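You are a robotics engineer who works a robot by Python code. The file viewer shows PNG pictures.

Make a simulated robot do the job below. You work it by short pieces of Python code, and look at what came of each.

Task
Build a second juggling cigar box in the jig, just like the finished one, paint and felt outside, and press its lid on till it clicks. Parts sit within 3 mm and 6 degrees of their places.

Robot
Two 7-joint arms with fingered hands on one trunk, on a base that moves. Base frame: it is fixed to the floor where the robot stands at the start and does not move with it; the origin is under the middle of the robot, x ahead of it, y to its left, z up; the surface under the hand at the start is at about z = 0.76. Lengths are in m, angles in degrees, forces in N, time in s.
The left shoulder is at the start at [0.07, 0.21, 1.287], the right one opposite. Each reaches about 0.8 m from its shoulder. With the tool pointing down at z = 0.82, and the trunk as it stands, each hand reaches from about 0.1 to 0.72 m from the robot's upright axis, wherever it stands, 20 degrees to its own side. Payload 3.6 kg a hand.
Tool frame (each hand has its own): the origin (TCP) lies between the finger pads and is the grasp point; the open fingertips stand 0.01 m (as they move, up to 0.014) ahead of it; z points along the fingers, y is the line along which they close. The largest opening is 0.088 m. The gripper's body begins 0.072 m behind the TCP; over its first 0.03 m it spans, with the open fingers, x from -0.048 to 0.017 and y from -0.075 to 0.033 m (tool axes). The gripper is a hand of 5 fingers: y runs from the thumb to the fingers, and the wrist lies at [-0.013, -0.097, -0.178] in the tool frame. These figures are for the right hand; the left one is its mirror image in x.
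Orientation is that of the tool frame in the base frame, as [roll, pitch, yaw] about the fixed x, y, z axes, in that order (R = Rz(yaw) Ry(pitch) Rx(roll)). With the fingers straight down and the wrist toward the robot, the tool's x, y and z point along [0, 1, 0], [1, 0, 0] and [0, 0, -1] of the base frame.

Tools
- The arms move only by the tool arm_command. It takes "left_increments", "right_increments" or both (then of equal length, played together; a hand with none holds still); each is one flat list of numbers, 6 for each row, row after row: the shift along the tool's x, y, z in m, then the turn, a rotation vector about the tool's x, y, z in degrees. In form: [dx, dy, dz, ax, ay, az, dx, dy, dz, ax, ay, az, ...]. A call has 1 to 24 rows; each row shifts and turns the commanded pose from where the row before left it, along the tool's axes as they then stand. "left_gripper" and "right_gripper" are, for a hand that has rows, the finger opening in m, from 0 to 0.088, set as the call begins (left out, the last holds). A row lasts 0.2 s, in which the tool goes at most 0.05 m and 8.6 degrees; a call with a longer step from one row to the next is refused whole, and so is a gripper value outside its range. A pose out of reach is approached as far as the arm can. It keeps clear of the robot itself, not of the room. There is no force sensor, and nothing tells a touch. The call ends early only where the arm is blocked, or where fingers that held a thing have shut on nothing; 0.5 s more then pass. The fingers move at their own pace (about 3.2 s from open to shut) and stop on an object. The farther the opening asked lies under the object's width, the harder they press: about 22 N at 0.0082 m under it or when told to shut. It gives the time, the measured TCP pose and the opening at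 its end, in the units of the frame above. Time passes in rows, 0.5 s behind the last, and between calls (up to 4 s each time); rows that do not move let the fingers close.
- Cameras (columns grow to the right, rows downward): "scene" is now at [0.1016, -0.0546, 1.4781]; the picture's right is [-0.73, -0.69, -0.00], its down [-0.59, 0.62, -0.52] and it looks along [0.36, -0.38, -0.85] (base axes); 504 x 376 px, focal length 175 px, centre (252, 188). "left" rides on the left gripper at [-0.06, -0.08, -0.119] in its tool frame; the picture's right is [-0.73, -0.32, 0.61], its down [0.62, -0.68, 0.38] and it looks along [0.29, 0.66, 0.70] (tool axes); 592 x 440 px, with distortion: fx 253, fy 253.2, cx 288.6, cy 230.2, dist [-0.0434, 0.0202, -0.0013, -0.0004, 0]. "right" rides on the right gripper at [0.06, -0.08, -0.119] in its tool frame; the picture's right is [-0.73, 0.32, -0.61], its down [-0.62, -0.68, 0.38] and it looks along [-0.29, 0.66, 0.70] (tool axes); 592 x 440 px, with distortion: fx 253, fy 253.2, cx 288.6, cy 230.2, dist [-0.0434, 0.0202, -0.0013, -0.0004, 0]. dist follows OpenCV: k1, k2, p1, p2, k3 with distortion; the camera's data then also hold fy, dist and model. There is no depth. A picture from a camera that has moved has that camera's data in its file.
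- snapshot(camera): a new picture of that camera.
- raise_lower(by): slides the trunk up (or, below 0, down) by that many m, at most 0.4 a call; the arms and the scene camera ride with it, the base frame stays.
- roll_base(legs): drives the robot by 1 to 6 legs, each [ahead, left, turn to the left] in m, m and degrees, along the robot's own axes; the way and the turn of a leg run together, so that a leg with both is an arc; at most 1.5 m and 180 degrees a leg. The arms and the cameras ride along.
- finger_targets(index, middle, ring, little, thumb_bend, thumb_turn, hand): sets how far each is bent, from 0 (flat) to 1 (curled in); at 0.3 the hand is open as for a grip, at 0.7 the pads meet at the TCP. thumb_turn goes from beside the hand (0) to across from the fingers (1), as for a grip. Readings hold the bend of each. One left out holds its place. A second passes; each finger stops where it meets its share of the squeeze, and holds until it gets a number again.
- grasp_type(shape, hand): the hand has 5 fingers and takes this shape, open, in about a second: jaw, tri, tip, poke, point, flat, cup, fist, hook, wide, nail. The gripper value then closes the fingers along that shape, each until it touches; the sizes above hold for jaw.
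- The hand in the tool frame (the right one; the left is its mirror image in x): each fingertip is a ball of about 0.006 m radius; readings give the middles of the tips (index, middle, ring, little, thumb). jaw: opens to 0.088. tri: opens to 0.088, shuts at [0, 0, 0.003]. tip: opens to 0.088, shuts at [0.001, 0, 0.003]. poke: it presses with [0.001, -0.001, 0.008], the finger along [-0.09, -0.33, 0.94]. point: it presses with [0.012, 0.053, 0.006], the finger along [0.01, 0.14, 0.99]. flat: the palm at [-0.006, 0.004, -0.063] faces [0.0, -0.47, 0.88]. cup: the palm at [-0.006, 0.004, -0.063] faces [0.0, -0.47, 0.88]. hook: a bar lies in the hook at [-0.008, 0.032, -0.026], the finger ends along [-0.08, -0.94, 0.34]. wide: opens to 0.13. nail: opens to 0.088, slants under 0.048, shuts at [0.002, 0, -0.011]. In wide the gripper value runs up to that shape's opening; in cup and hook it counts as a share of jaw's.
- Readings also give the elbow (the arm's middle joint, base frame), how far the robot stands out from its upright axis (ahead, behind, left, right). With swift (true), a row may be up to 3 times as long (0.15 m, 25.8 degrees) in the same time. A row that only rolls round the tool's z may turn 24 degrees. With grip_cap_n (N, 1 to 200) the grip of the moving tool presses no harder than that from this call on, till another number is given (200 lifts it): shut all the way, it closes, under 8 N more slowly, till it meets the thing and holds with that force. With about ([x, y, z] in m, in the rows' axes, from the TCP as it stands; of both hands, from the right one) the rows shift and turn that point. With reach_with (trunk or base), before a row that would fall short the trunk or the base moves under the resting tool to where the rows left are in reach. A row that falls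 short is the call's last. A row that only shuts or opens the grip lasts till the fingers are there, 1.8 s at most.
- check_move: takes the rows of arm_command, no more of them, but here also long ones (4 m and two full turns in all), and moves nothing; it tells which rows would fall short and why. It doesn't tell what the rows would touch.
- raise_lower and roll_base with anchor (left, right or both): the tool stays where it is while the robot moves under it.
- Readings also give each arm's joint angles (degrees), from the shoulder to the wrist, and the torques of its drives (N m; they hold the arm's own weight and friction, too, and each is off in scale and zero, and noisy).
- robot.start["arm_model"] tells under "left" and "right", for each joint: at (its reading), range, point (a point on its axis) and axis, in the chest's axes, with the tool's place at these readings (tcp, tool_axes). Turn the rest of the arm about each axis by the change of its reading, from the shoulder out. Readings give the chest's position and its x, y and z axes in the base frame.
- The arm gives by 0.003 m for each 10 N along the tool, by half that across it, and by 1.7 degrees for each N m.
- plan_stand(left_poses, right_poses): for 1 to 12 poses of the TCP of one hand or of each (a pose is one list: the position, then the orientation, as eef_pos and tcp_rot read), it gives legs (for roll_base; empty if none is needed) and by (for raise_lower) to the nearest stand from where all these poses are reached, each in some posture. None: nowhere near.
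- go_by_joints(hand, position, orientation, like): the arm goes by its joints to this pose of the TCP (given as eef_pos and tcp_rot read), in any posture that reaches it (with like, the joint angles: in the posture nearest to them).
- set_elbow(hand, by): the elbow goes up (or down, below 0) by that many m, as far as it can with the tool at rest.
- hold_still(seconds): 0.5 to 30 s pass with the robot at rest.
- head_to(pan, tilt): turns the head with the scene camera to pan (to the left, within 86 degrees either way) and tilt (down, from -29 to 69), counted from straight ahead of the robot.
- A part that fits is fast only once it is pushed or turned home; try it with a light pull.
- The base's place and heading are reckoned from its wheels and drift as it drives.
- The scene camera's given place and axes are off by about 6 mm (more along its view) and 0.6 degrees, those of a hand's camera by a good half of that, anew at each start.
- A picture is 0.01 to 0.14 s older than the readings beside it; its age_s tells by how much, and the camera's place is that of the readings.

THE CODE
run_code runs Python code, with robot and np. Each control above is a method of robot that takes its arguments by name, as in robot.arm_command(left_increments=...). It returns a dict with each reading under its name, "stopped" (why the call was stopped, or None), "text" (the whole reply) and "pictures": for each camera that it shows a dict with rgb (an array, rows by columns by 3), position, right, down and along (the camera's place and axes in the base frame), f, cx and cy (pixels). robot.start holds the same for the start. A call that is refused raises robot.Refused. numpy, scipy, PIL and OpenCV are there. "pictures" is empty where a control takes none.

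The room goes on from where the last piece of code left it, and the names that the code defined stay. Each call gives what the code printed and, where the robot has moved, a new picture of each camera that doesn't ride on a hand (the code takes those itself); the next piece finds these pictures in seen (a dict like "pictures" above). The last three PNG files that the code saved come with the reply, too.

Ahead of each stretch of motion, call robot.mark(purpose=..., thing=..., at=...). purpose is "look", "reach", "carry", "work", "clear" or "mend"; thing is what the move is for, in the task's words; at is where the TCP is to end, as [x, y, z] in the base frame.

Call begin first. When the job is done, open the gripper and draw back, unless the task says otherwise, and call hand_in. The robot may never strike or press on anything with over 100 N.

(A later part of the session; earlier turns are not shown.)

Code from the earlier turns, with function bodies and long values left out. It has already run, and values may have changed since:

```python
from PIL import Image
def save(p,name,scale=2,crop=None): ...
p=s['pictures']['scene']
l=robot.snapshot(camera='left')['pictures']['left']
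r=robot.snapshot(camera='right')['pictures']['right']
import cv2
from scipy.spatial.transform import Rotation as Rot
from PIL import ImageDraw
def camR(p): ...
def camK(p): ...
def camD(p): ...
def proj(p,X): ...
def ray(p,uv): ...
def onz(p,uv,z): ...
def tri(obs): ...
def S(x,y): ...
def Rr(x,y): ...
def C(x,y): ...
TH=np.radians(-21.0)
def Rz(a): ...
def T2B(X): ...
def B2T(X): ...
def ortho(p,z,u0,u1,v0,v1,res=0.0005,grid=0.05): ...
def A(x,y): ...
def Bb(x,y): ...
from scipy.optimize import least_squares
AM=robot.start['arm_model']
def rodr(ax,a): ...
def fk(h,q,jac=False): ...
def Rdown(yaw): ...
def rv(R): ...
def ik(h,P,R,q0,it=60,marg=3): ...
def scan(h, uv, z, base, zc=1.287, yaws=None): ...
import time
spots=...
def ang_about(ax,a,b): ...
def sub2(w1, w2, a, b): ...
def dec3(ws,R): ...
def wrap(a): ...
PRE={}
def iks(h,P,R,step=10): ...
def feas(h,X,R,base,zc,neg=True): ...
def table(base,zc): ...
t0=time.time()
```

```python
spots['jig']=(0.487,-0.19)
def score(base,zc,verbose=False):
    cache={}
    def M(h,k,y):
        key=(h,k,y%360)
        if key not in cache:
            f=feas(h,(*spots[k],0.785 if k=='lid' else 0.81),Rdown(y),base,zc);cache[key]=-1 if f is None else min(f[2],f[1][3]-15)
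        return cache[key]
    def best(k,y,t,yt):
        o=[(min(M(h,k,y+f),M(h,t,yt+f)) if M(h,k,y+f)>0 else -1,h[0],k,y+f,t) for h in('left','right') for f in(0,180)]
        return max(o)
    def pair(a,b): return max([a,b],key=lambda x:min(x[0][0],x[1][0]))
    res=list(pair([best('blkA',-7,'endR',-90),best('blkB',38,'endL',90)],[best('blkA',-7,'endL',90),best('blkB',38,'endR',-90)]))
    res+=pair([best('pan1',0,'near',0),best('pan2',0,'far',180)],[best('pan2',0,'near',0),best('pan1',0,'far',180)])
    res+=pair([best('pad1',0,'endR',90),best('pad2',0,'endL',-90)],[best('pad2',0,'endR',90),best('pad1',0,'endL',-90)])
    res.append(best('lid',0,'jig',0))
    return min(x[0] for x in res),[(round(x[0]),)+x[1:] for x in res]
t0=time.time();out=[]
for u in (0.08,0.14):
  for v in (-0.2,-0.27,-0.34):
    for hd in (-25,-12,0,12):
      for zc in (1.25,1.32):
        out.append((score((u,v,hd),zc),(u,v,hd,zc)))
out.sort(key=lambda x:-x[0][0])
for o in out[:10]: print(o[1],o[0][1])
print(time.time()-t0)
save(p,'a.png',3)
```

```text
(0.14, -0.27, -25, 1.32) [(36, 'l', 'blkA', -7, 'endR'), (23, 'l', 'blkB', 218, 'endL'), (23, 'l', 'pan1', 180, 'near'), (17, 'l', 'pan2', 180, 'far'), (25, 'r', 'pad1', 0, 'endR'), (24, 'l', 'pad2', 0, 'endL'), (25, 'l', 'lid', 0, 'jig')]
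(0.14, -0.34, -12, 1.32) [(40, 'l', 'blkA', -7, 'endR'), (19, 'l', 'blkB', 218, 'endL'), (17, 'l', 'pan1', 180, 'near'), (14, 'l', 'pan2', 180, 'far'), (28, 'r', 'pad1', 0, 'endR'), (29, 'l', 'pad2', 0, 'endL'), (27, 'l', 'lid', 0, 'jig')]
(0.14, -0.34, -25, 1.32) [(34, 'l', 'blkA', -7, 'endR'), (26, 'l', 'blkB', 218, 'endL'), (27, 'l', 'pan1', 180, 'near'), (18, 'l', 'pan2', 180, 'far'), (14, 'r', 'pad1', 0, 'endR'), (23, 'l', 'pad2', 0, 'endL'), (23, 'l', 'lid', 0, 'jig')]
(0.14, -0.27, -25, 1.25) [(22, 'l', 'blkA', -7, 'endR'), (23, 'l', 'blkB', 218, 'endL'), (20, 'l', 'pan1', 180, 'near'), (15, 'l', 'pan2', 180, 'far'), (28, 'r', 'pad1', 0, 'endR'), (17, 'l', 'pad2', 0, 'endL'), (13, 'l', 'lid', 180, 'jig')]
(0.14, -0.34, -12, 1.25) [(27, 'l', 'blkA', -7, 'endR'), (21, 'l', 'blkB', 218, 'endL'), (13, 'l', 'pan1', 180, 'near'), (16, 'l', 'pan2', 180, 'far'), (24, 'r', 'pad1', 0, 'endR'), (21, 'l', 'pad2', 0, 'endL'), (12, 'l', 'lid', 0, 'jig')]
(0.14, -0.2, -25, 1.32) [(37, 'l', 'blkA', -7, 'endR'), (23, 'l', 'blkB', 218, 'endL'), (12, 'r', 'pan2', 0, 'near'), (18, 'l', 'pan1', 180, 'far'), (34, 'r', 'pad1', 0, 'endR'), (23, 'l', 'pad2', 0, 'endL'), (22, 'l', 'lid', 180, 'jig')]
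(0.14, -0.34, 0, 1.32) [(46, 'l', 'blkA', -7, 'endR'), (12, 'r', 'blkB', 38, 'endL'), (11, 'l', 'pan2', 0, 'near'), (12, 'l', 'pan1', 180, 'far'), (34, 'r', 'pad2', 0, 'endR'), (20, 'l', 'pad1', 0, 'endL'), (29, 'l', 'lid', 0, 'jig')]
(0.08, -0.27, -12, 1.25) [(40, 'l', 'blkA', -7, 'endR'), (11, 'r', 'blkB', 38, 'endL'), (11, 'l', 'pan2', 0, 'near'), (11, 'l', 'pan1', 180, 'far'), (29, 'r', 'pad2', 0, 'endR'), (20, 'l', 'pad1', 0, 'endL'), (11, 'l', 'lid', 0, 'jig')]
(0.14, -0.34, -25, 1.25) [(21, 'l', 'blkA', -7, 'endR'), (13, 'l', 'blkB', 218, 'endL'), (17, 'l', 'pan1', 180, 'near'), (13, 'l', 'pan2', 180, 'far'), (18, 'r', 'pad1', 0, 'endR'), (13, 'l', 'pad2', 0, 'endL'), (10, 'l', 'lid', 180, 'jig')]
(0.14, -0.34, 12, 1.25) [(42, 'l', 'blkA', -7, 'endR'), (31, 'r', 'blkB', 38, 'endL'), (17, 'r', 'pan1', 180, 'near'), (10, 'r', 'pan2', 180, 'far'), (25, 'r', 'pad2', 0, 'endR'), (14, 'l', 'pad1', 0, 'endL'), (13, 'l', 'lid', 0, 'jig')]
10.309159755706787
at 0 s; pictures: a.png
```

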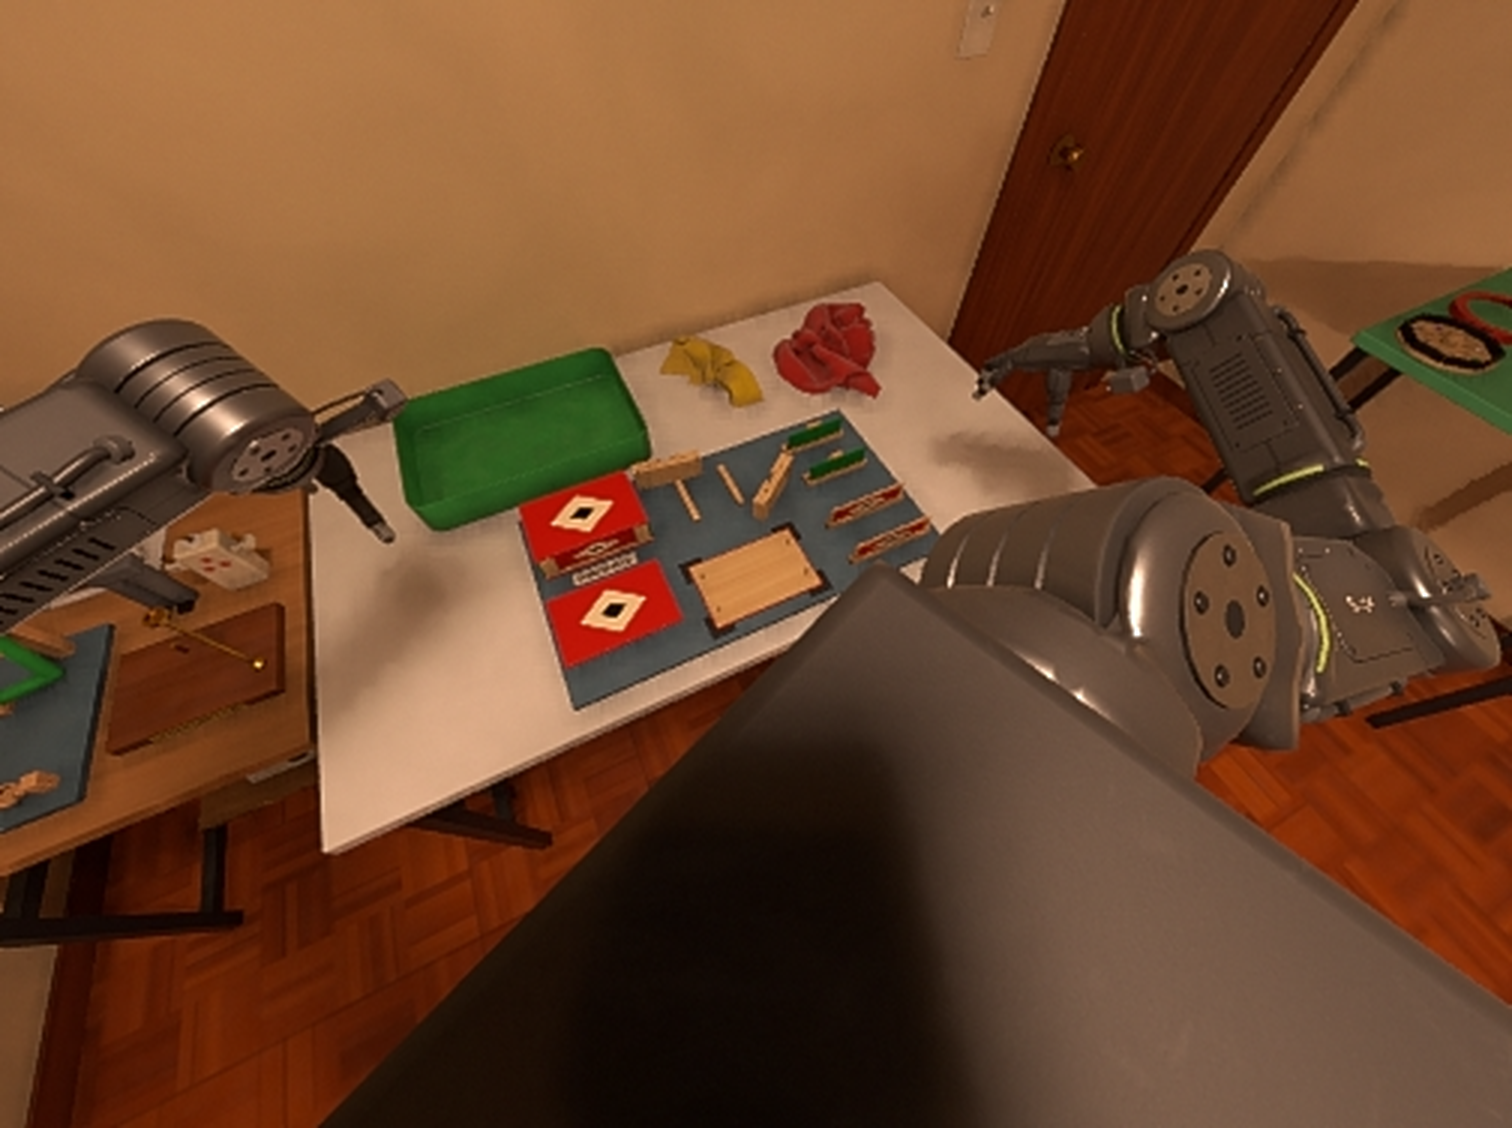

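```python
for n,uv,z in [('foot L tip',(548/3,838/3),0.03),('table NL',(325/3,850/3),0.76),('table FR',(878/3,283/3),0.76),('table R edge',(1080/3,475/3),0.76),('foot R?',(1215/3,478/3),0.03),('green table',(1355/3,335/3),0.76),('green t2',(1510/3,425/3),0.76),('green foot',(1370/3,720/3),0.03),('door',(1100/3,395/3),0),('wall R',(1430/3,520/3),0)]:
    print(n,B2T(onz(p,uv,z)))
table((0.11,-0.26,-15),1.287);print(score((0.11,-0.26,-15),1.287))
table((0.12,-0.27,-20),1.30);print(score((0.12,-0.27,-20),1.30))
```

```text
foot L tip [0.4239 0.4025 0.03  ]
table NL [0.3707 0.4373 0.76  ]
table FR [ 1.0946 -0.8048  0.76  ]
table R edge [ 0.4299 -0.8073  0.76  ]
foot R? [ 0.5309 -2.0405  0.03  ]
green table [ 0.4766 -1.6387  0.76  ]
green t2 [ 0.171  -1.6396  0.76  ]
green foot [-0.2605 -1.6963  0.03  ]
door [ 1.0568 -2.0307  0.    ]
wall R [ 0.083  -2.5967  0.    ]
(0.11, -0.26, -15) 1.287  yaws R: -120..240 / L: -240..120 step 15
 blkA ..[.].....[.].....[.].....[.]....    ....[.].....[.]79999[7]54321[.]..    
 blkB ..[.]..023[4]55543[.].....[.]....    ....[.]..357[9]99975[3]22100[0]..    
 endL ..[.].....[0]12222[1]0....[.]....    1122[3]44578[7]76554[4]41...[0]01    
 endR ..[.]...01[2]46777[7]65320[.]....    0123[3]46679[8]76643[2]00...[0]00    
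  far ..[.]...01[2]34444[3]1....[.]....    0011[2]44578[9]87764[3]200..[.]00    
 near ..[.].....[0]24666[5]5421.[.]....    1222[3]46776[6]54444[4]20..0[0]11    
 pan1 0.[.].0013[4]57789[8]66433[1]1000    ..01[2]45778[9]86421[0]00...[.]..    
 pan2 .0[0]01113[4]78999[7]64310[.]....    ....[.]24578[8]87643[1]110..[.]..    
 pad1 ..[0]12235[7]88876[3].....[.]....    ....[.]....5[7]77765[3]210..[.]..    
 pad2 ..[.]...34[5]55...[.].....[.]....    ....[.].....[.].5555[4]2....[.]..    
  lid ..[.].....[.].....[.].....[.]....    0012[2]23356[6]88876[6]5420.[.].0    
  jig ..[.]....0[2]35555[4]321..[.]....    1123[3]35788[7]66555[3]1...0[0]01    
(np.float64(9.21720934368139), [(40, 'l', 'blkA', -7, 'endR'), (13, 'l', 'blkB', 218, 'endL'), (14, 'l', 'pan1', 180, 'near'), (9, 'l', 'pan2', 0, 'far'), (34, 'r', 'pad1', 0, 'endR'), (22, 'l', 'pad2', 0, 'endL'), (17, 'l', 'lid', 0, 'jig')])
(0.12, -0.27, -20) 1.3  yaws R: -120..240 / L: -240..120 step 15
 blkA ..[.].....[.].....[.].....[.]....    ....[.].....[4]79999[7]54321[1]..    
 blkB ..[.]...02[2]3332.[.].....[.]....    ....[.]12467[9]99975[3]21100[0]0.    
 endL ..[.].....[.]01111[0].....[.]....    1123[4]56788[7]76554[4]430..[0]01    
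 endR ..[.]...01[2]46666[5]4320.[.]....    1223[3]46788[7]76654[2]0...0[0]11    
  far ..[.]....0[1]23332[1].....[.]....    1112[3]45689[9]87665[4]20...[0]01    
 near ..[.].....[0]24555[4]321..[.]....    1222[4]56876[6]54444[4]30..0[0]11    
 pan1 0.[.].0013[4]57898[8]65422[1]1000    0012[3]56889[9]85431[0]00...[.].0    
 pan2 ..[0]01113[5]78998[7]6320.[.]....    ...0[1]35689[9]97532[1]1100.[.]..    
 pad1 ..[.]01345[6]77664[.].....[.]....    ....[.]...58[8]99865[3]2210.[.]..    
 pad2 ..[.]....2[3]3....[.].....[.]....    ....[.].....[3]78876[5]42...[.]..    
  lid ..[.].....[.].....[.].....[.]....    0112[3]34546[6]65577[6]6531.[.].0    
  jig ..[.]....0[1]34443[3]20...[.]....    1223[3]45798[7]66555[4]20..0[0]11    
(np.float64(10.348043757683556), [(37, 'l', 'blkA', -7, 'endR'), (18, 'l', 'blkB', 218, 'endL'), (20, 'l', 'pan1', 180, 'near'), (10, 'l', 'pan2', 180, 'far'), (30, 'r', 'pad1', 0, 'endR'), (27, 'l', 'pad2', 0, 'endL'), (23, 'l', 'lid', 0, 'jig')])
at 0 s; pictures: none, as the robot has not moved
```

```python
base=(0.12,-0.31,-14)
table(base,1.30)
tgt=T2B([base[0],base[1],0])[:2]-np.array([-0.0008,0.0024]);th=np.radians(-21+base[2]+0.1)
leg=Rz(-th/2+np.radians(0.1))[:2,:2]@tgt/(np.sin(th/2)/(th/2))
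print(tgt,leg,np.degrees(th))
endL=T2B([base[0],base[1],0])+Rz(th)@np.array(robot.start['left_eef_pos'])
robot.mark(purpose='reach',thing='first end block',at=[float(x) for x in endL])
st=robot.roll_base(legs=[[float(leg[0]),float(leg[1]),float(np.degrees(th))]])
print(st['text'])
st=robot.head_to(pan=25,tilt=60)
print(st['text'])
```

```text
(0.12, -0.31, -14) 1.3  yaws R: -120..240 / L: -240..120 step 15
 blkA ..[.].....[.].....[.].....[.]....    ....[.].....[.]69999[8]64432[2]..    
 blkB ..[.]...02[3]34432[.].....[.]....    ....[.].1357[9]99975[4]22110[0]0.    
 endL ..[.].....[.].0010[.].....[.]....    0112[3]45678[8]77655[5]541..[0]00    
 endR ..[.]...00[2]35666[5]5420.[.]....    1123[3]45779[8]76655[3]1...0[0]11    
  far ..[.]....0[1]22332[1].....[.]....    0112[2]34579[9]88765[4]310..[.]00    
 near ..[.].....[0]23444[4]321..[.]....    1222[3]45777[6]55444[4]42..0[0]11    
 pan1 00[.]..002[4]56788[8]75532[2]1100    0112[3]55779[9]86432[0]00...[0]00    
 pan2 ..[0]01112[4]68998[8]65310[.]....    ...0[1]35688[9]98642[1]1100.[.]..    
 pad1 ..[.]01234[6]77776[4].....[.]....    ....[.]...57[8]99865[3]2210.[.]..    
 pad2 ..[.]...13[4]442..[.].....[.]....    ....[.].....[.]67776[5]43...[.]..    
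  lid ..[.].....[.].....[.].....[.]....    ..01[1]23445[6]77698[7]75420[0]..    
  jig ..[.]....0[1]23443[3]20...[.]....    1123[3]44688[8]76555[5]31..0[0]01    
[ 0.0017 -0.3348] [ 0.1042 -0.3237] -34.9
t: 2.9
left_eef_pos: [0.4576, -0.6749, 1.0982]
left_tcp_rot: [-179.8, -0.2, 56.1]
left_width: 0.0879
left_shape: jaw
left_bend: [0.3, 0.3, 0.3, 0.3, 0.3, 0.97]
left_fingertips: [[-0.0046, 0.0493, 0.0019], [0.0087, 0.0494, 0.0022], [0.0228, 0.0508, 0.0002], [0.0361, 0.0479, -0.016], [-0.0004, -0.0497, 0.0009]]
left_joint angles: [89.7, 15.7, -91.3, 92.2, 53.4, -80.9, 79.9]
left_joint torques: [14.42, 0.6, 9.18, -0.32, -0.6, 0.03, 0.11]
left_elbow: [0.4584, -0.3252, 1.2874]
right_eef_pos: [-0.181, -0.9941, 1.0205]
right_tcp_rot: [-179.9, -0.2, 56.2]
right_width: 0.0878
right_shape: jaw
right_bend: [0.3, 0.3, 0.3, 0.3, 0.3, 0.97]
right_fingertips: [[0.0052, 0.0489, 0.002], [-0.0087, 0.0502, 0.0026], [-0.0235, 0.0494, -0.0006], [-0.036, 0.0485, -0.0165], [0.0001, -0.0498, 0.001]]
right_joint angles: [-53.1, 44.8, 72.4, 92.3, 89.4, -72.4, -42.8]
right_joint torques: [-3.01, 7.43, 4.58, 1.83, 0.33, 0.49, 0.09]
right_elbow: [-0.3168, -0.6597, 1.158]
trunk travel left (down, up): [-0.823, 0.117]
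robot x, y, heading: [0.0024, -0.3362, -34.0]
stands out: [0.632, 0.267, 0.319, 0.71]
chest position: [-0.0005, -0.3392, 1.2863]
chest axes: [[0.83, -0.5577, -0.0019], [0.5577, 0.83, 0.003], [-0.0001, -0.0035, 1.0]]
head pan, tilt: [-46.5, 58.4]
t: 4.7
left_eef_pos: [0.4578, -0.6729, 1.0986]
left_tcp_rot: [-179.9, -0.2, 56.3]
left_width: 0.0879
left_shape: jaw
left_bend: [0.3, 0.3, 0.3, 0.3, 0.3, 0.97]
left_fingertips: [[-0.0046, 0.0493, 0.0019], [0.0087, 0.0494, 0.0022], [0.0228, 0.0508, 0.0002], [0.0361, 0.0479, -0.016], [-0.0004, -0.0497, 0.0009]]
left_joint angles: [89.7, 15.7, -91.3, 92.2, 53.4, -80.9, 80.0]
left_joint torques: [13.88, 0.21, 9.07, -0.25, -0.48, 0.07, 0.06]
left_elbow: [0.4584, -0.3252, 1.2874]
right_eef_pos: [-0.1804, -0.9918, 1.0225]
right_tcp_rot: [-179.9, -0.1, 56.2]
right_width: 0.0878
right_shape: jaw
right_bend: [0.3, 0.3, 0.3, 0.3, 0.3, 0.97]
right_fingertips: [[0.0052, 0.0489, 0.002], [-0.0087, 0.0502, 0.0026], [-0.0235, 0.0494, -0.0006], [-0.036, 0.0485, -0.0165], [0.0001, -0.0498, 0.001]]
right_joint angles: [-53.1, 44.8, 72.4, 92.3, 89.3, -72.4, -42.7]
right_joint torques: [-2.51, 7.64, 4.62, 1.91, 0.39, 0.54, 0.05]
right_elbow: [-0.3168, -0.6597, 1.158]
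trunk travel left (down, up): [-0.823, 0.117]
robot x, y, heading: [0.0024, -0.3362, -34.0]
stands out: [0.632, 0.267, 0.32, 0.709]
chest position: [0.0015, -0.3385, 1.2875]
chest axes: [[0.8301, -0.5576, -0.0016], [0.5576, 0.8301, 0.0018], [0.0003, -0.0024, 1.0]]
head pan, tilt: [25.0, 60.1]
at 5 s; pictures: scene
```

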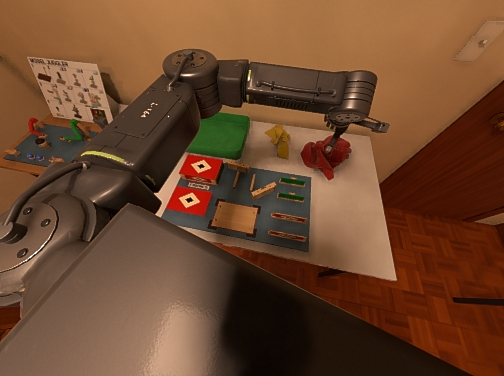

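```python
def snap(cam,n=1):
    ims=[];
    for i in range(n):
        s=robot.snapshot(camera=cam);pp=s['pictures'][cam];ims.append(pp['rgb'].astype(np.float32))
    pp=dict(pp);pp['f32']=np.mean(ims,0);pp['rgb']=np.clip(pp['f32']+.5,0,255).astype(np.uint8);pp['cam']=cam
    pp['st']={k:v for k,v in s.items() if k not in('pictures','text')}
    if n>1: pp['noise']=float(np.std(ims[0]-ims[1])/1.414)
    return pp
p1=snap('scene',3);print(p1['noise'],p1['st'].keys(),p1['position'])
ortho(p1,0.765,0.33,0.8,-0.55,0.17,0.0006).save('a.png')
l1=snap('left');r1=snap('right');save(l1,'b.png',1.5);save(r1,'c.png',1.5)
print(l1['st'])
```

```text
0.7868120670318604 dict_keys(['stopped', 'taken']) [ 0.111  -0.3784  1.4761]
{'stopped': None, 'taken': ''}
at 5 s; pictures: a.png, b.png, c.png
```

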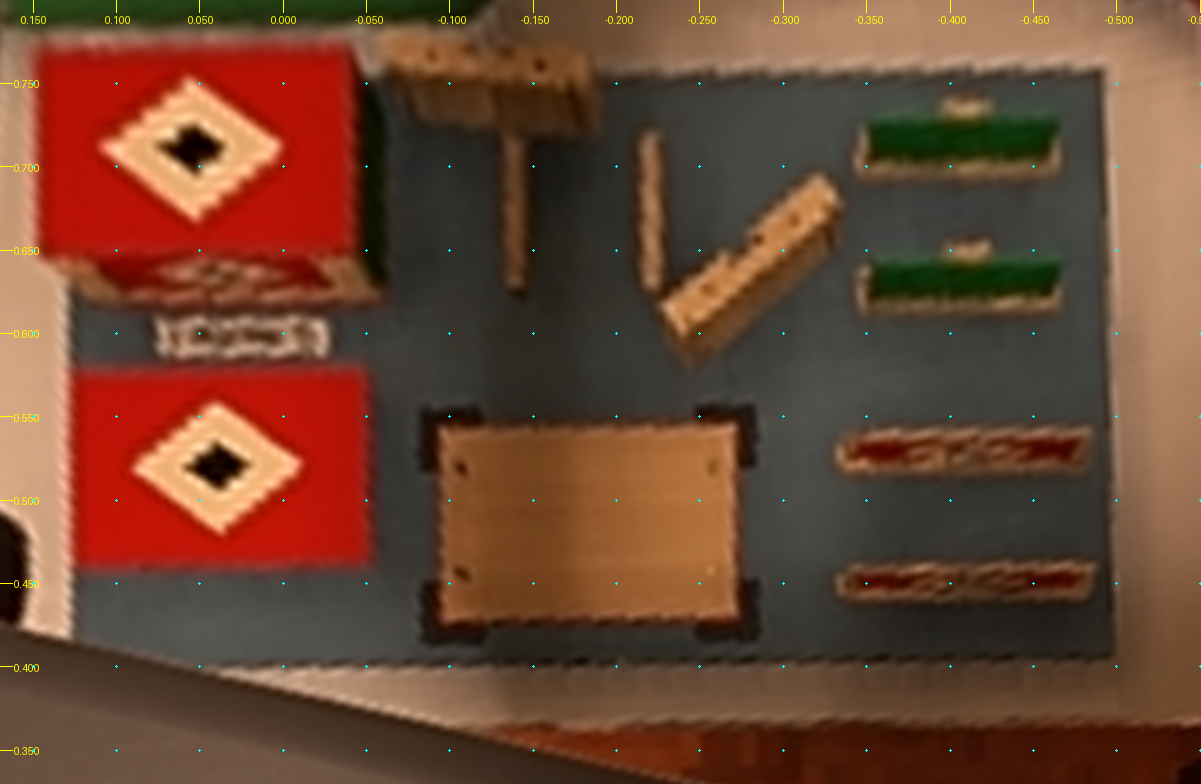

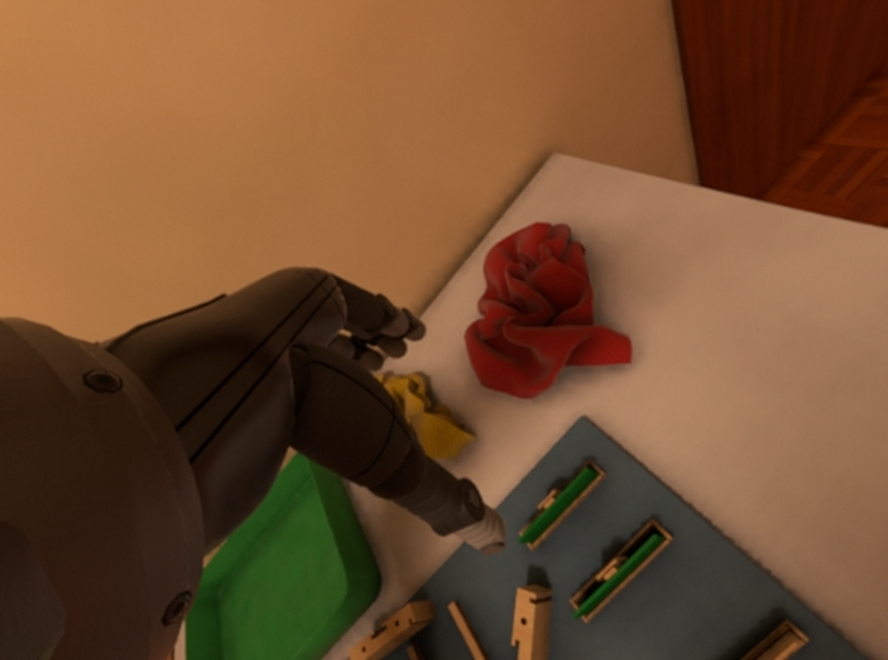

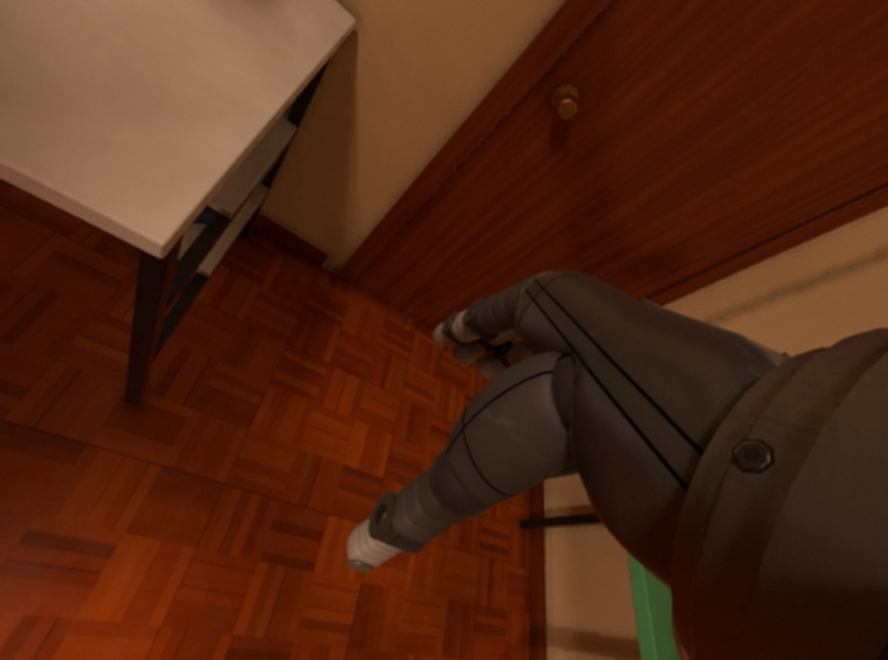

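```python
def pose(h,s=None):
    s=s or st
    return B2T(s[h+'_eef_pos']), Rz(TH).T@Rot.from_euler('xyz',s[h+'_tcp_rot'],degrees=True).as_matrix()
def yawof(R): return np.degrees(np.arctan2(R[1,1],R[0,1]))
def expm(v): return cv2.Rodrigues(np.array(v,float))[0]
def mkpath(start,wps,n=None,vmax=0.04,wmax=7.5,smooth=True,ease=True):
    # wps: list of (P,R); rounded corners, eased ends
    Ps=[start[0]];Rs=[start[1]]
    for P,R in wps:
        P=np.array(P,float);d=rv(Rs[-1].T@R);c=max(np.linalg.norm(P-Ps[-1])/vmax,np.degrees(np.linalg.norm(d))/wmax,0.05)
        k=int(np.ceil(c*20));P0_,R0_=Ps[-1],Rs[-1]
        for i in range(1,k+1): Ps.append(P0_+(P-P0_)*i/k);Rs.append(R0_@expm(d*i/k))
    N=len(Ps)-1
    if n is None: n=int(np.ceil(N/20))+(1 if ease and N>40 else 0)
    w=np.ones(n)
    if ease and n>=4: w[0]=w[-1]=0.5
    idx=np.round(np.cumsum(w)/w.sum()*N).astype(int)
    return [(Ps[i],Rs[i]) for i in idx]
def rows_of(start,path):
    P,R=start;out=[]
    for P2,R2 in path:
        out+=list(R.T@(P2-P))+list(np.degrees(rv(R.T@R2)));P,R=P2,R2
    return [float(x) for x in out]
def show(hs=('left','right')):
    print('t',st['t'],'stopped',st['stopped'],'chest',st['chest position'])
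    for h in hs:
        P,R=pose(h);print(h,P,'yaw %.1f'%yawof(R),'z',R[:,2],'w',st[h+'_width'],'q',st[h+'_joint angles'],'tau',st[h+'_joint torques'])
def mark(purpose,thing,P): robot.mark(purpose=purpose,thing=thing,at=[round(float(x),4) for x in T2B(P)])
show()
pl=mkpath(pose('left'),[((0.70,-0.14,0.91),Rdown(-7))],n=17)
pr=mkpath(pose('right'),[((0.47,-0.44,0.87),Rdown(60))],n=17)
print(robot.check_move(left_increments=rows_of(pose('left'),pl),right_increments=rows_of(pose('right'),pr))['text'])
```

```text
t 4.7 stopped None chest [0.0015, -0.3385, 1.2875]
left [ 0.6685 -0.4641  1.0986] yaw -12.7 z [-0.0009  0.0038 -1.    ] w 0.0879 q [89.7, 15.7, -91.3, 92.2, 53.4, -80.9, 80.0] tau [13.88, 0.21, 9.07, -0.25, -0.48, 0.07, 0.06]
right [ 0.187  -0.9906  1.0225] yaw -12.8 z [-0.0013  0.0021 -1.    ] w 0.0878 q [-53.1, 44.8, 72.4, 92.3, 89.3, -72.4, -42.7] tau [-2.51, 7.64, 4.62, 1.91, 0.39, 0.54, 0.05]
every row is in reach
left fingertips at the last pose, as now bent (base frame): [[0.644, -0.409, 0.909], [0.652, -0.398, 0.908], [0.658, -0.385, 0.911], [0.663, -0.373, 0.927], [0.559, -0.358, 0.91]]
right fingertips at the last pose, as now bent (base frame): [[0.317, -0.544, 0.868], [0.326, -0.554, 0.867], [0.335, -0.565, 0.87], [0.342, -0.577, 0.886], [0.243, -0.61, 0.869]]
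at 5 s; pictures: scene
```

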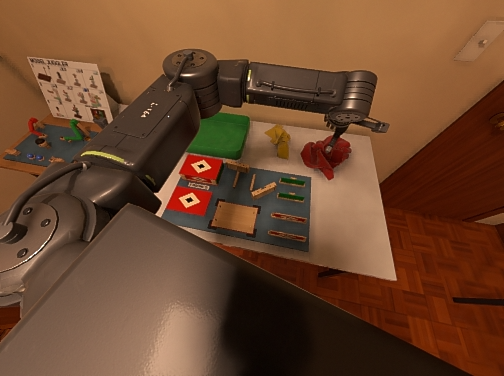

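```python
PICS={}
def go(h=None,path=None,grip=None,left=None,right=None,**kw):
    global st
    a=dict(kw)
    if h: 
        a[h+'_increments']=rows_of(pose(h),path)
        if grip is not None: a[h+'_gripper']=grip
    if left: a['left_increments']=rows_of(pose('left'),left)
    if right: a['right_increments']=rows_of(pose('right'),right)
    st=robot.arm_command(**a)
    return st
def pic(name,cam,n=2):
    q=snap(cam,n);q['st']={k:v for k,v in st.items() if k not in('pictures','text')};q['name']=name;PICS[name]=q;return q
l1['st']={k:v for k,v in st.items() if k not in('pictures','text')};l1['name']='l1';PICS['l1']=l1
mark('reach','first end block',pl[-1][0])
go(left=pl[:12],right=pr[:12],left_gripper=0.045,right_gripper=0.035);show();print(st['pictures'].keys())
pic('l2','left');pic('r2','right')
go(left=pl[12:],right=pr[12:]);show()
pic('l3','left');pic('r3','right')
save(PICS['l3'],'a.png');save(PICS['r3'],'b.png')
im=Image.new('RGB',(1184,440));im.paste(Image.fromarray(PICS['l2']['rgb']),(0,0));im.paste(Image.fromarray(PICS['r2']['rgb']),(592,0));im.save('c.png')
print(st['text'])
```

```text
t 8.4 stopped None chest [0.0026, -0.3385, 1.2877]
left [ 0.6909 -0.2316  0.962 ] yaw -8.9 z [-0.0037 -0.0012 -1.    ] w 0.0448 q [85.5, 51.2, -111.6, 108.9, 38.2, -56.8, 84.2] tau [11.18, 1.06, 8.69, 0.27, -0.45, -0.06, 0.09]
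right [ 0.3902 -0.5958  0.9124] yaw 39.5 z [-0.0025  0.0002 -1.    ] w 0.0351 q [-23.0, 45.0, -1.9, 132.1, 55.1, -63.6, -25.4] tau [4.19, 6.0, 2.34, 3.63, 0.23, 0.6, 0.04]
dict_keys([])
t 10.8 stopped None chest [0.0029, -0.3362, 1.2869]
left [ 0.7001 -0.1393  0.9123] yaw -7.0 z [ 0.0015 -0.0019 -1.    ] w 0.0448 q [81.1, 60.5, -115.9, 103.4, 31.8, -43.9, 82.7] tau [10.19, 1.08, 8.04, -0.03, -0.34, -0.1, 0.03]
right [ 0.4706 -0.4396  0.8698] yaw 59.5 z [ 0.0039 -0.0003 -1.    ] w 0.0351 q [9.1, 28.4, -39.2, 114.4, 44.9, -68.3, -28.2] tau [8.68, 2.13, 2.5, 4.43, 0.31, 0.55, 0.02]
t: 10.8
left_eef_pos: [0.6037, -0.3809, 0.9123]
left_tcp_rot: [179.9, 0.1, 62.0]
left_width: 0.0448
left_shape: jaw
left_bend: [0.49, 0.5, 0.5, 0.5, 0.5, 1.0]
left_fingertips: [[-0.005, 0.0279, 0.0032], [0.0082, 0.0282, 0.0027], [0.0235, 0.0292, 0.0006], [0.0356, 0.0312, -0.01], [0.0005, -0.0287, 0.0032]]
left_joint angles: [81.1, 60.5, -115.9, 103.4, 31.8, -43.9, 82.7]
left_joint torques: [10.19, 1.08, 8.04, -0.03, -0.34, -0.1, 0.03]
left_elbow: [0.4565, -0.085, 1.2478]
right_eef_pos: [0.2818, -0.5791, 0.8698]
right_tcp_rot: [179.9, 0.2, 128.5]
right_width: 0.0351
right_shape: jaw
right_bend: [0.54, 0.54, 0.54, 0.55, 0.54, 1.0]
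right_fingertips: [[0.005, 0.0234, 0.0028], [-0.0088, 0.0229, 0.0028], [-0.0225, 0.0241, -0.0007], [-0.0362, 0.0245, -0.0106], [-0.0003, -0.024, 0.0025]]
right_joint angles: [9.1, 28.4, -39.2, 114.4, 44.9, -68.3, -28.2]
right_joint torques: [8.68, 2.13, 2.5, 4.43, 0.31, 0.55, 0.02]
right_elbow: [-0.0734, -0.6938, 1.0163]
left joints allow a turn about the tool's z of: [30.0, -120.0]
right joints allow a turn about the tool's z of: [90.0, -200.0]
trunk travel left (down, up): [-0.823, 0.117]
robot x, y, heading: [0.0024, -0.3362, -34.0]
stands out: [0.582, 0.267, 0.539, 0.413]
chest position: [0.0029, -0.3362, 1.2869]
chest axes: [[0.8301, -0.5576, -0.0022], [0.5576, 0.8301, -0.0007], [0.0022, -0.0006, 1.0]]
head pan, tilt: [25.0, 60.1]
at 11 s; pictures: scene, a.png, b.png, c.png
```

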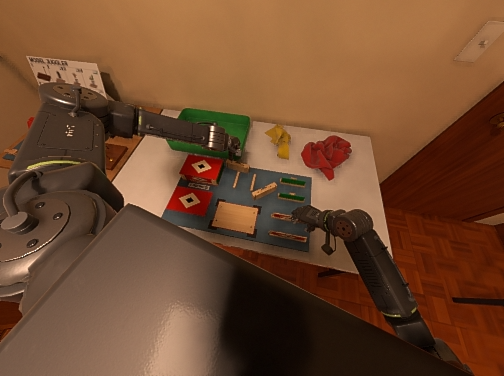

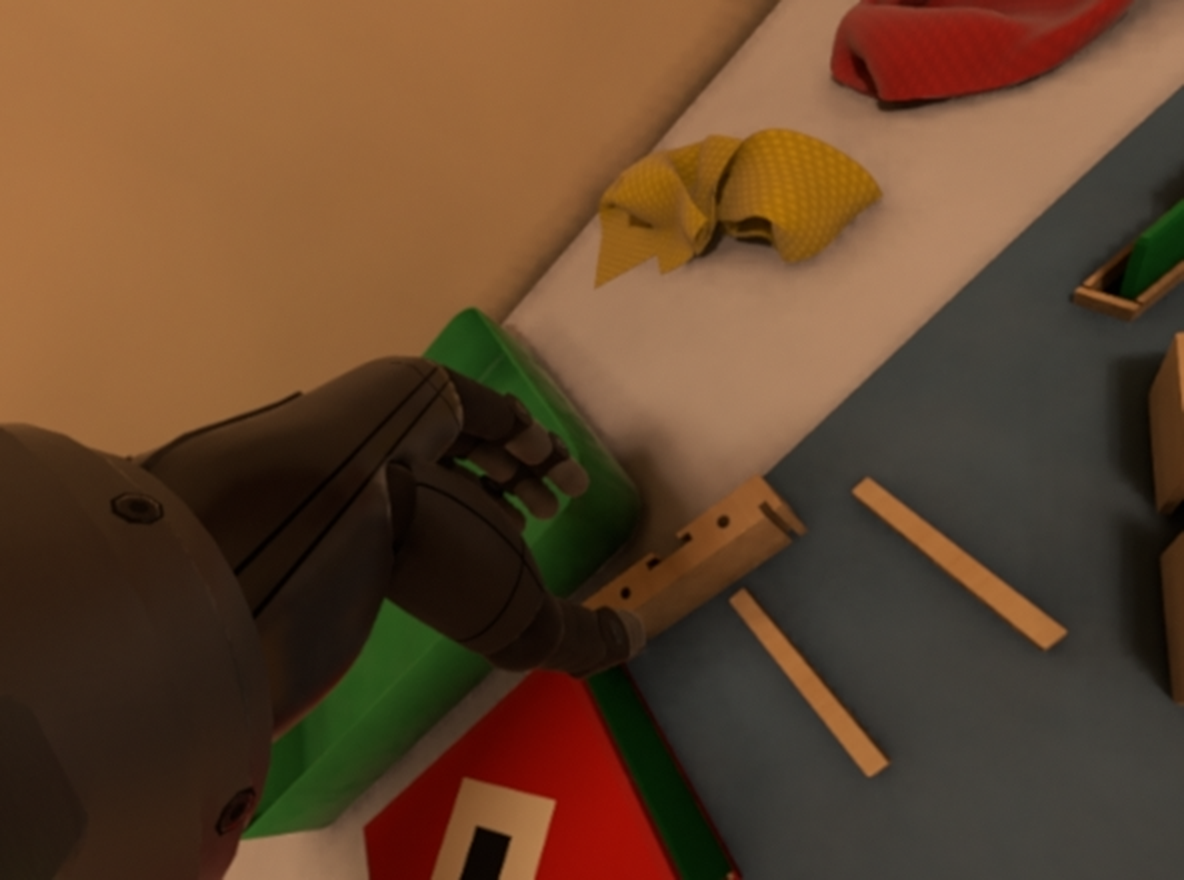

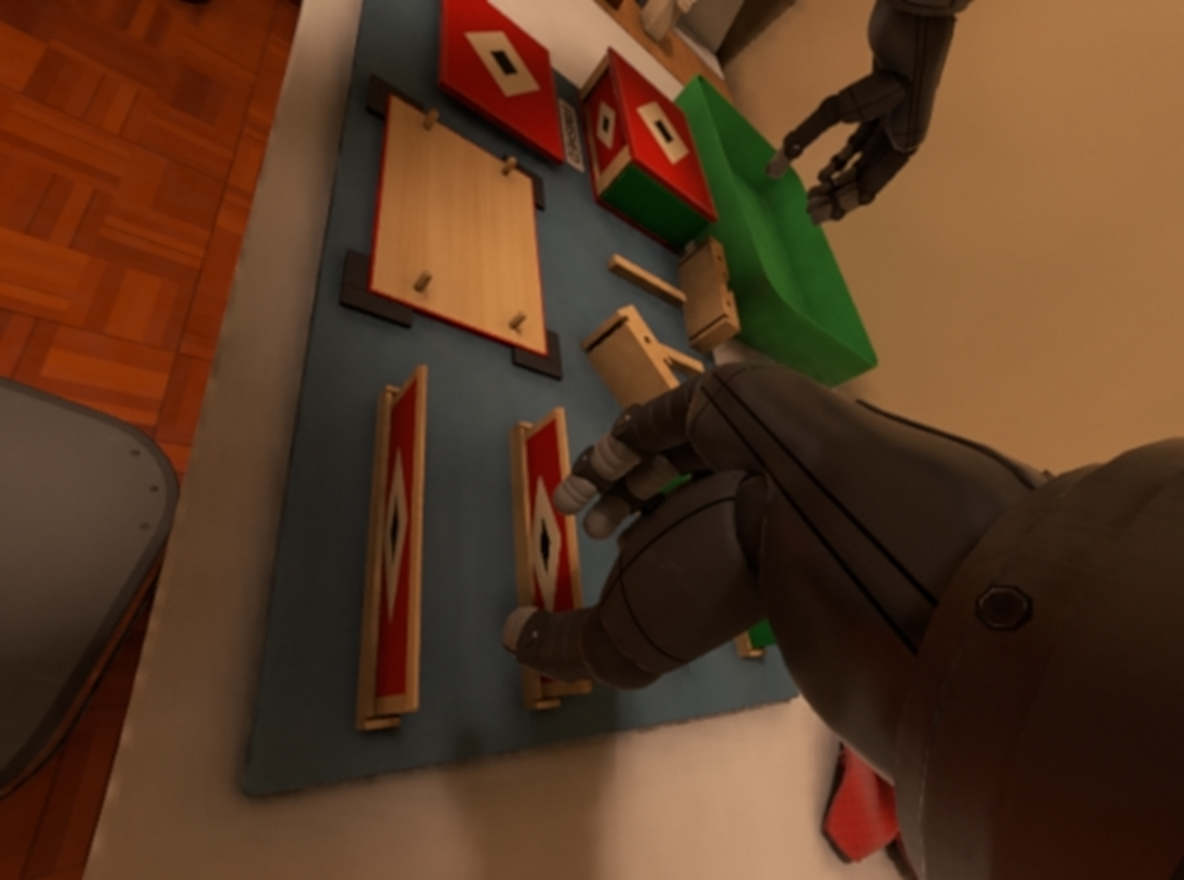

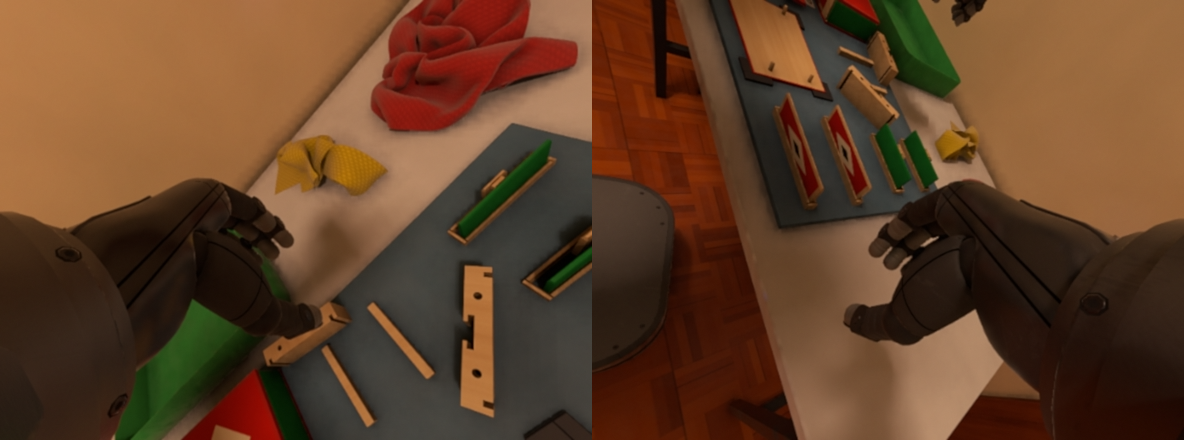

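```python
pic('l3b','left');pic('r3b','right')
for a,b in (('l3','l3b'),('r3','r3b')):
    print(PICS[a]['position'],PICS[b]['position'],np.degrees(rv(camR(PICS[a])@camR(PICS[b]).T)),PICS[a]['noise'],PICS[b]['noise'])
print(PICS['l2']['noise'],PICS['r2']['noise'])
def mount(pp,s,h):
    P=np.array(s[h+'_eef_pos']);R=Rot.from_euler('xyz',s[h+'_tcp_rot'],degrees=True).as_matrix()
    return R.T@(pp['position']-P),R.T@camR(pp).T
for h,pp,s in (('left',l,robot.start),('left',l1,l1['st']),('left',PICS['l2'],PICS['l2']['st']),('left',PICS['l3'],st),('left',PICS['l3b'],st),('right',r,robot.start),('right',r1,l1['st']),('right',PICS['r2'],PICS['r2']['st']),('right',PICS['r3'],st),('right',PICS['r3b'],st)):
    t,R=mount(pp,s,h);print(h,t,np.degrees(rv(R)))
ortho(PICS['l2'],0.804,0.57,0.76,-0.5,-0.22,0.00025,0.02).save('a.png')
save(PICS['r3b'],'b.png',7,(160,25,300,200))
ortho(PICS['l1'],0.804,0.59,0.74,-0.5,-0.32,0.0002,0.02).save('c.png')
```

```text
[ 0.5062 -0.3961  1.0327] [ 0.5062 -0.3961  1.0327] [0. 0. 0.] 2.4307706356048584 1.4460349082946777
[ 0.1809 -0.5822  0.9895] [ 0.1809 -0.5822  0.9895] [0. 0. 0.] 0.9380760788917542 2.4483296871185303
1.3234668970108032 2.3237497806549072
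left [-0.0602 -0.0786 -0.1181] [ -39.2266  -45.77   -135.8738]
left [-0.0587 -0.0782 -0.1197] [ -39.1701  -45.676  -136.0102]
left [-0.059  -0.0791 -0.1196] [ -39.2234  -45.6227 -136.0572]
left [-0.0594 -0.0787 -0.1204] [ -39.3584  -45.5587 -136.1136]
left [-0.0594 -0.0787 -0.1204] [ -39.3584  -45.5587 -136.1136]
right [ 0.0603 -0.0812 -0.1187] [-39.3638  45.6442 136.1575]
right [ 0.0616 -0.0804 -0.1185] [-39.3456  45.6043 136.2355]
right [ 0.0603 -0.0799 -0.1206] [-39.3731  45.554  136.1309]
right [ 0.06   -0.0807 -0.1201] [-39.2769  45.5643 136.0464]
right [ 0.06   -0.0807 -0.1201] [-39.2769  45.5643 136.0464]
at 11 s; pictures: a.png, b.png, c.png
```

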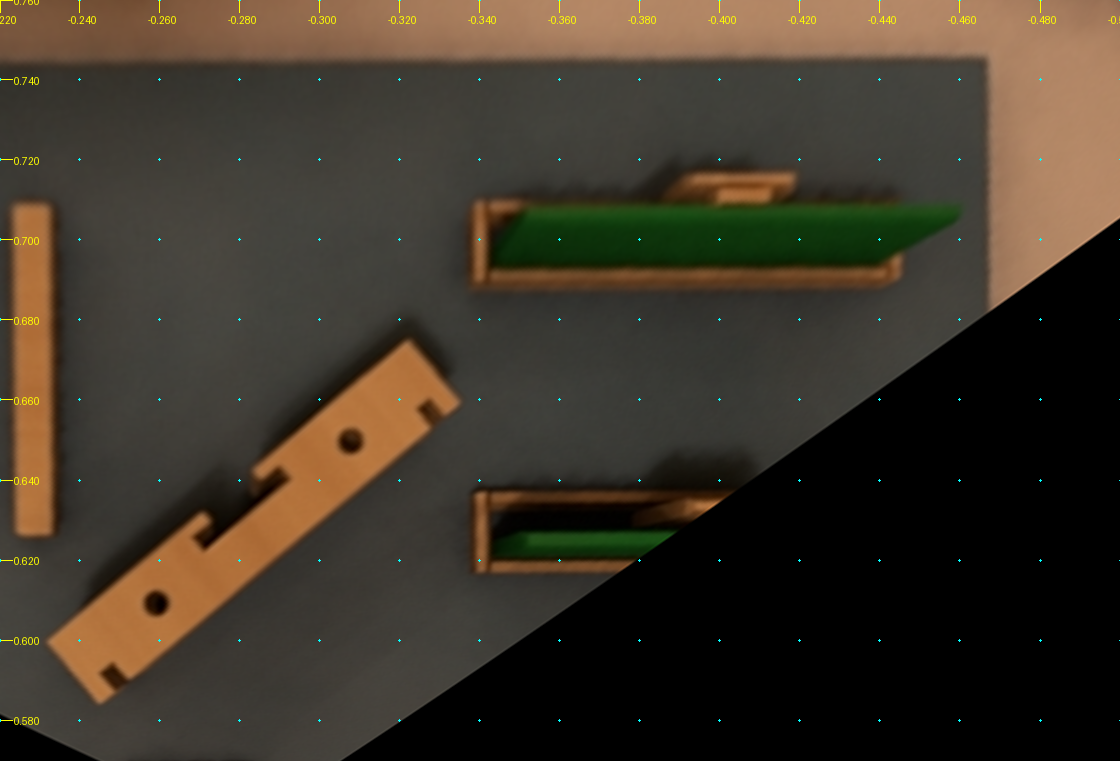

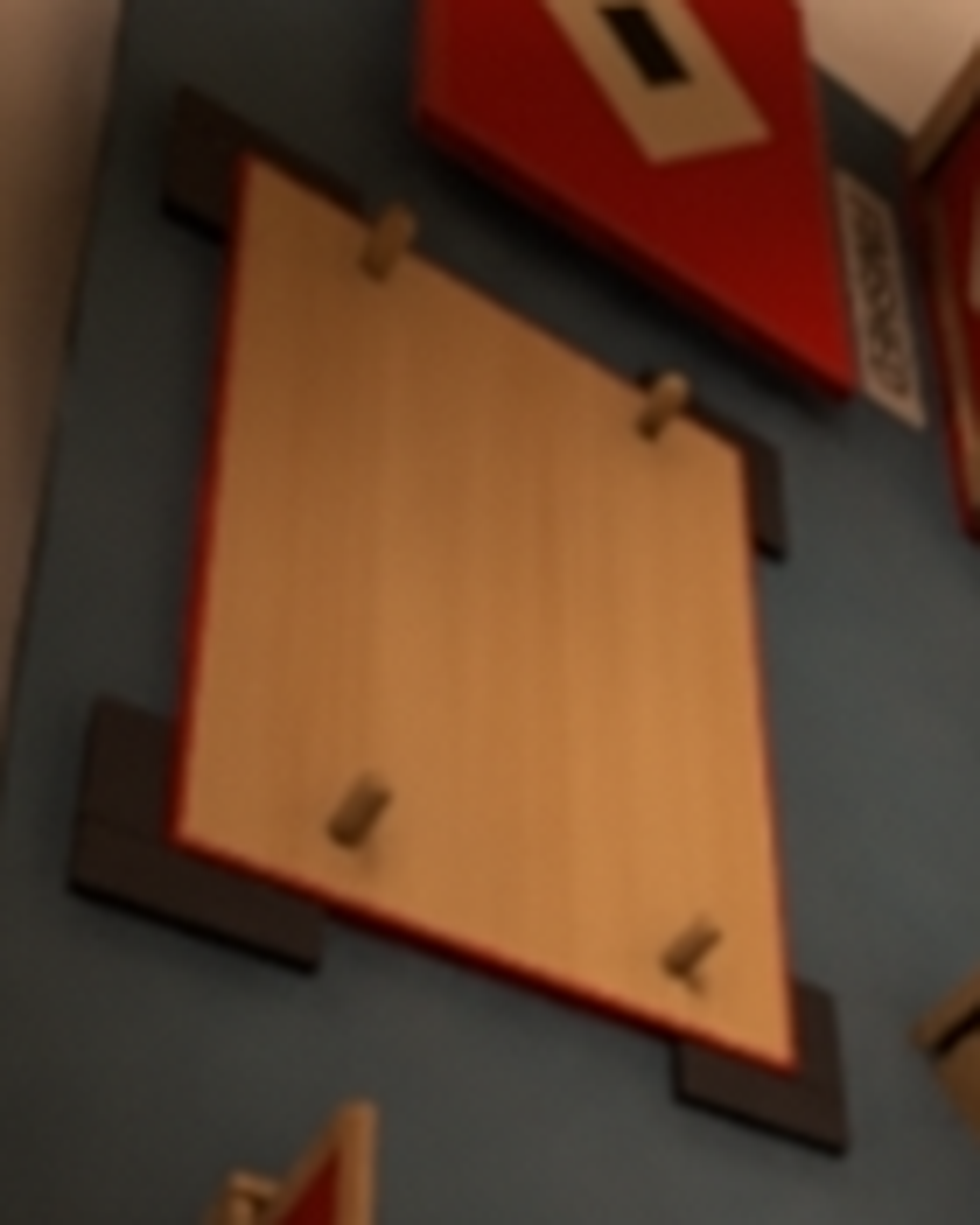

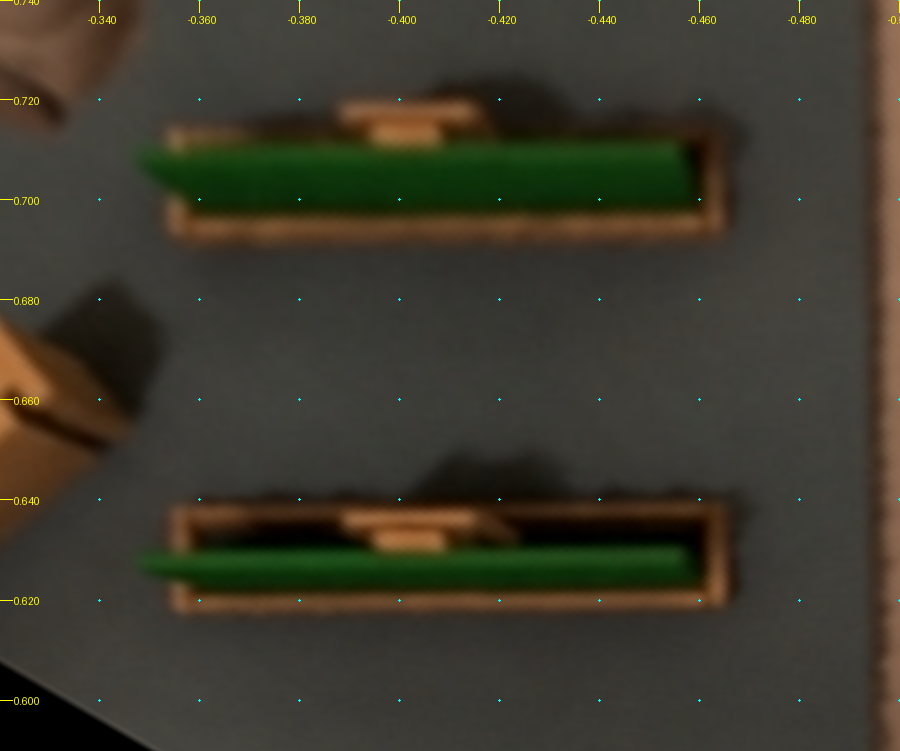

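```python
from scipy.special import erf
from scipy.ndimage import map_coordinates, gaussian_filter
def esf(q,a,b,g,ch,w=5):
    a=np.array(a,float);b=np.array(b,float);t=(b-a)/np.linalg.norm(b-a);n=np.array([-t[1],t[0]])
    Y,X=np.mgrid[0:440,0:592];s=(X-a[0])*t[0]+(Y-a[1])*t[1];d=(X-a[0])*n[0]+(Y-a[1])*n[1]
    m=(s>0)&(s<np.linalg.norm(b-a))&(abs(d)<w);s=s[m]/s[m].max()-.5;d=d[m];I=q['f32'][m][:,ch]/255
    def f(x):
        e=.5+.5*erf((d-x[0]-x[1]*s-x[7]*s*s)/x[2]/1.414)
        return ((abs(x[3]+x[5]*s)**g*(1-e)+abs(x[4]+x[6]*s)**g*e)**(1/g)-I)*255
    o=least_squares(f,[0,0,1,I[d<-3].mean(),I[d>3].mean(),0,0,0])
    return np.round([o.x[0],o.x[2],o.x[3],o.x[4],np.sqrt(np.mean(o.fun**2))],3)
pic('l3b','left',8);pic('r3b','right',8)
for nm,a,b,w in (('l2',(492.5,290),(494,390),4),('l3b',(438,241.5),(528,312),4),('l3b',(420,204),(560,72),4),('r3b',(268.5,112),(272,160),4)):
    for g in (1,1.5,2.2,3):
        print(nm,g,[esf(PICS[nm],a,b,g,ch,w) for ch in (0,1)])
import os;print(os.cpu_count())
try:
    import numba;print('numba')
except Exception as e: print(e)
```

```text
l2 1 [array([0.804, 1.055, 0.207, 0.701, 2.364]), array([1.013, 0.789, 0.191, 0.448, 2.411])]
l2 1.5 [array([0.984, 1.032, 0.207, 0.702, 2.401]), array([1.11 , 0.784, 0.191, 0.448, 2.403])]
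l2 2.2 [array([1.21 , 0.997, 0.208, 0.702, 2.472]), array([1.24 , 0.774, 0.192, 0.448, 2.395])]
l2 3 [array([1.428, 0.955, 0.209, 0.703, 2.568]), array([1.377, 0.76 , 0.192, 0.449, 2.391])]
l3b 1 [array([-0.259,  0.925,  0.205,  0.679,  1.865]), array([-0.154,  0.677,  0.19 ,  0.433,  2.233])]
l3b 1.5 [array([-0.105,  0.904,  0.206,  0.679,  1.84 ]), array([-0.074,  0.671,  0.19 ,  0.433,  2.213])]
l3b 2.2 [array([0.088, 0.873, 0.207, 0.679, 1.838]), array([0.032, 0.661, 0.19 , 0.433, 2.19 ])]
l3b 3 [array([0.276, 0.836, 0.208, 0.68 , 1.869]), array([0.145, 0.647, 0.19 , 0.433, 2.169])]
l3b 1 [array([-2.287,  0.851,  0.621,  0.258,  1.95 ]), array([-2.36 ,  0.64 ,  0.469,  0.252,  1.971])]
l3b 1.5 [array([-2.401,  0.847,  0.623,  0.258,  1.95 ]), array([-2.421,  0.639,  0.47 ,  0.252,  1.958])]
l3b 2.2 [array([-2.556,  0.84 ,  0.625,  0.258,  1.959]), array([-2.504,  0.637,  0.471,  0.252,  1.943])]
l3b 3 [array([-2.722,  0.827,  0.628,  0.258,  1.979]), array([-2.597,  0.634,  0.471,  0.252,  1.928])]
r3b 1 [array([0.896, 1.036, 0.274, 0.736, 2.482]), array([1.483, 0.542, 0.262, 0.468, 2.514])]
r3b 1.5 [array([1.044, 1.021, 0.275, 0.736, 2.61 ]), array([1.529, 0.541, 0.262, 0.469, 2.508])]
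r3b 2.2 [array([1.235, 0.998, 0.276, 0.737, 2.782]), array([1.594, 0.539, 0.262, 0.469, 2.501])]
r3b 3 [array([1.431, 0.968, 0.276, 0.738, 2.964]), array([1.665, 0.535, 0.263, 0.469, 2.495])]
2
No module named 'numba'
at 11 s; pictures: none, as the robot has not moved
```

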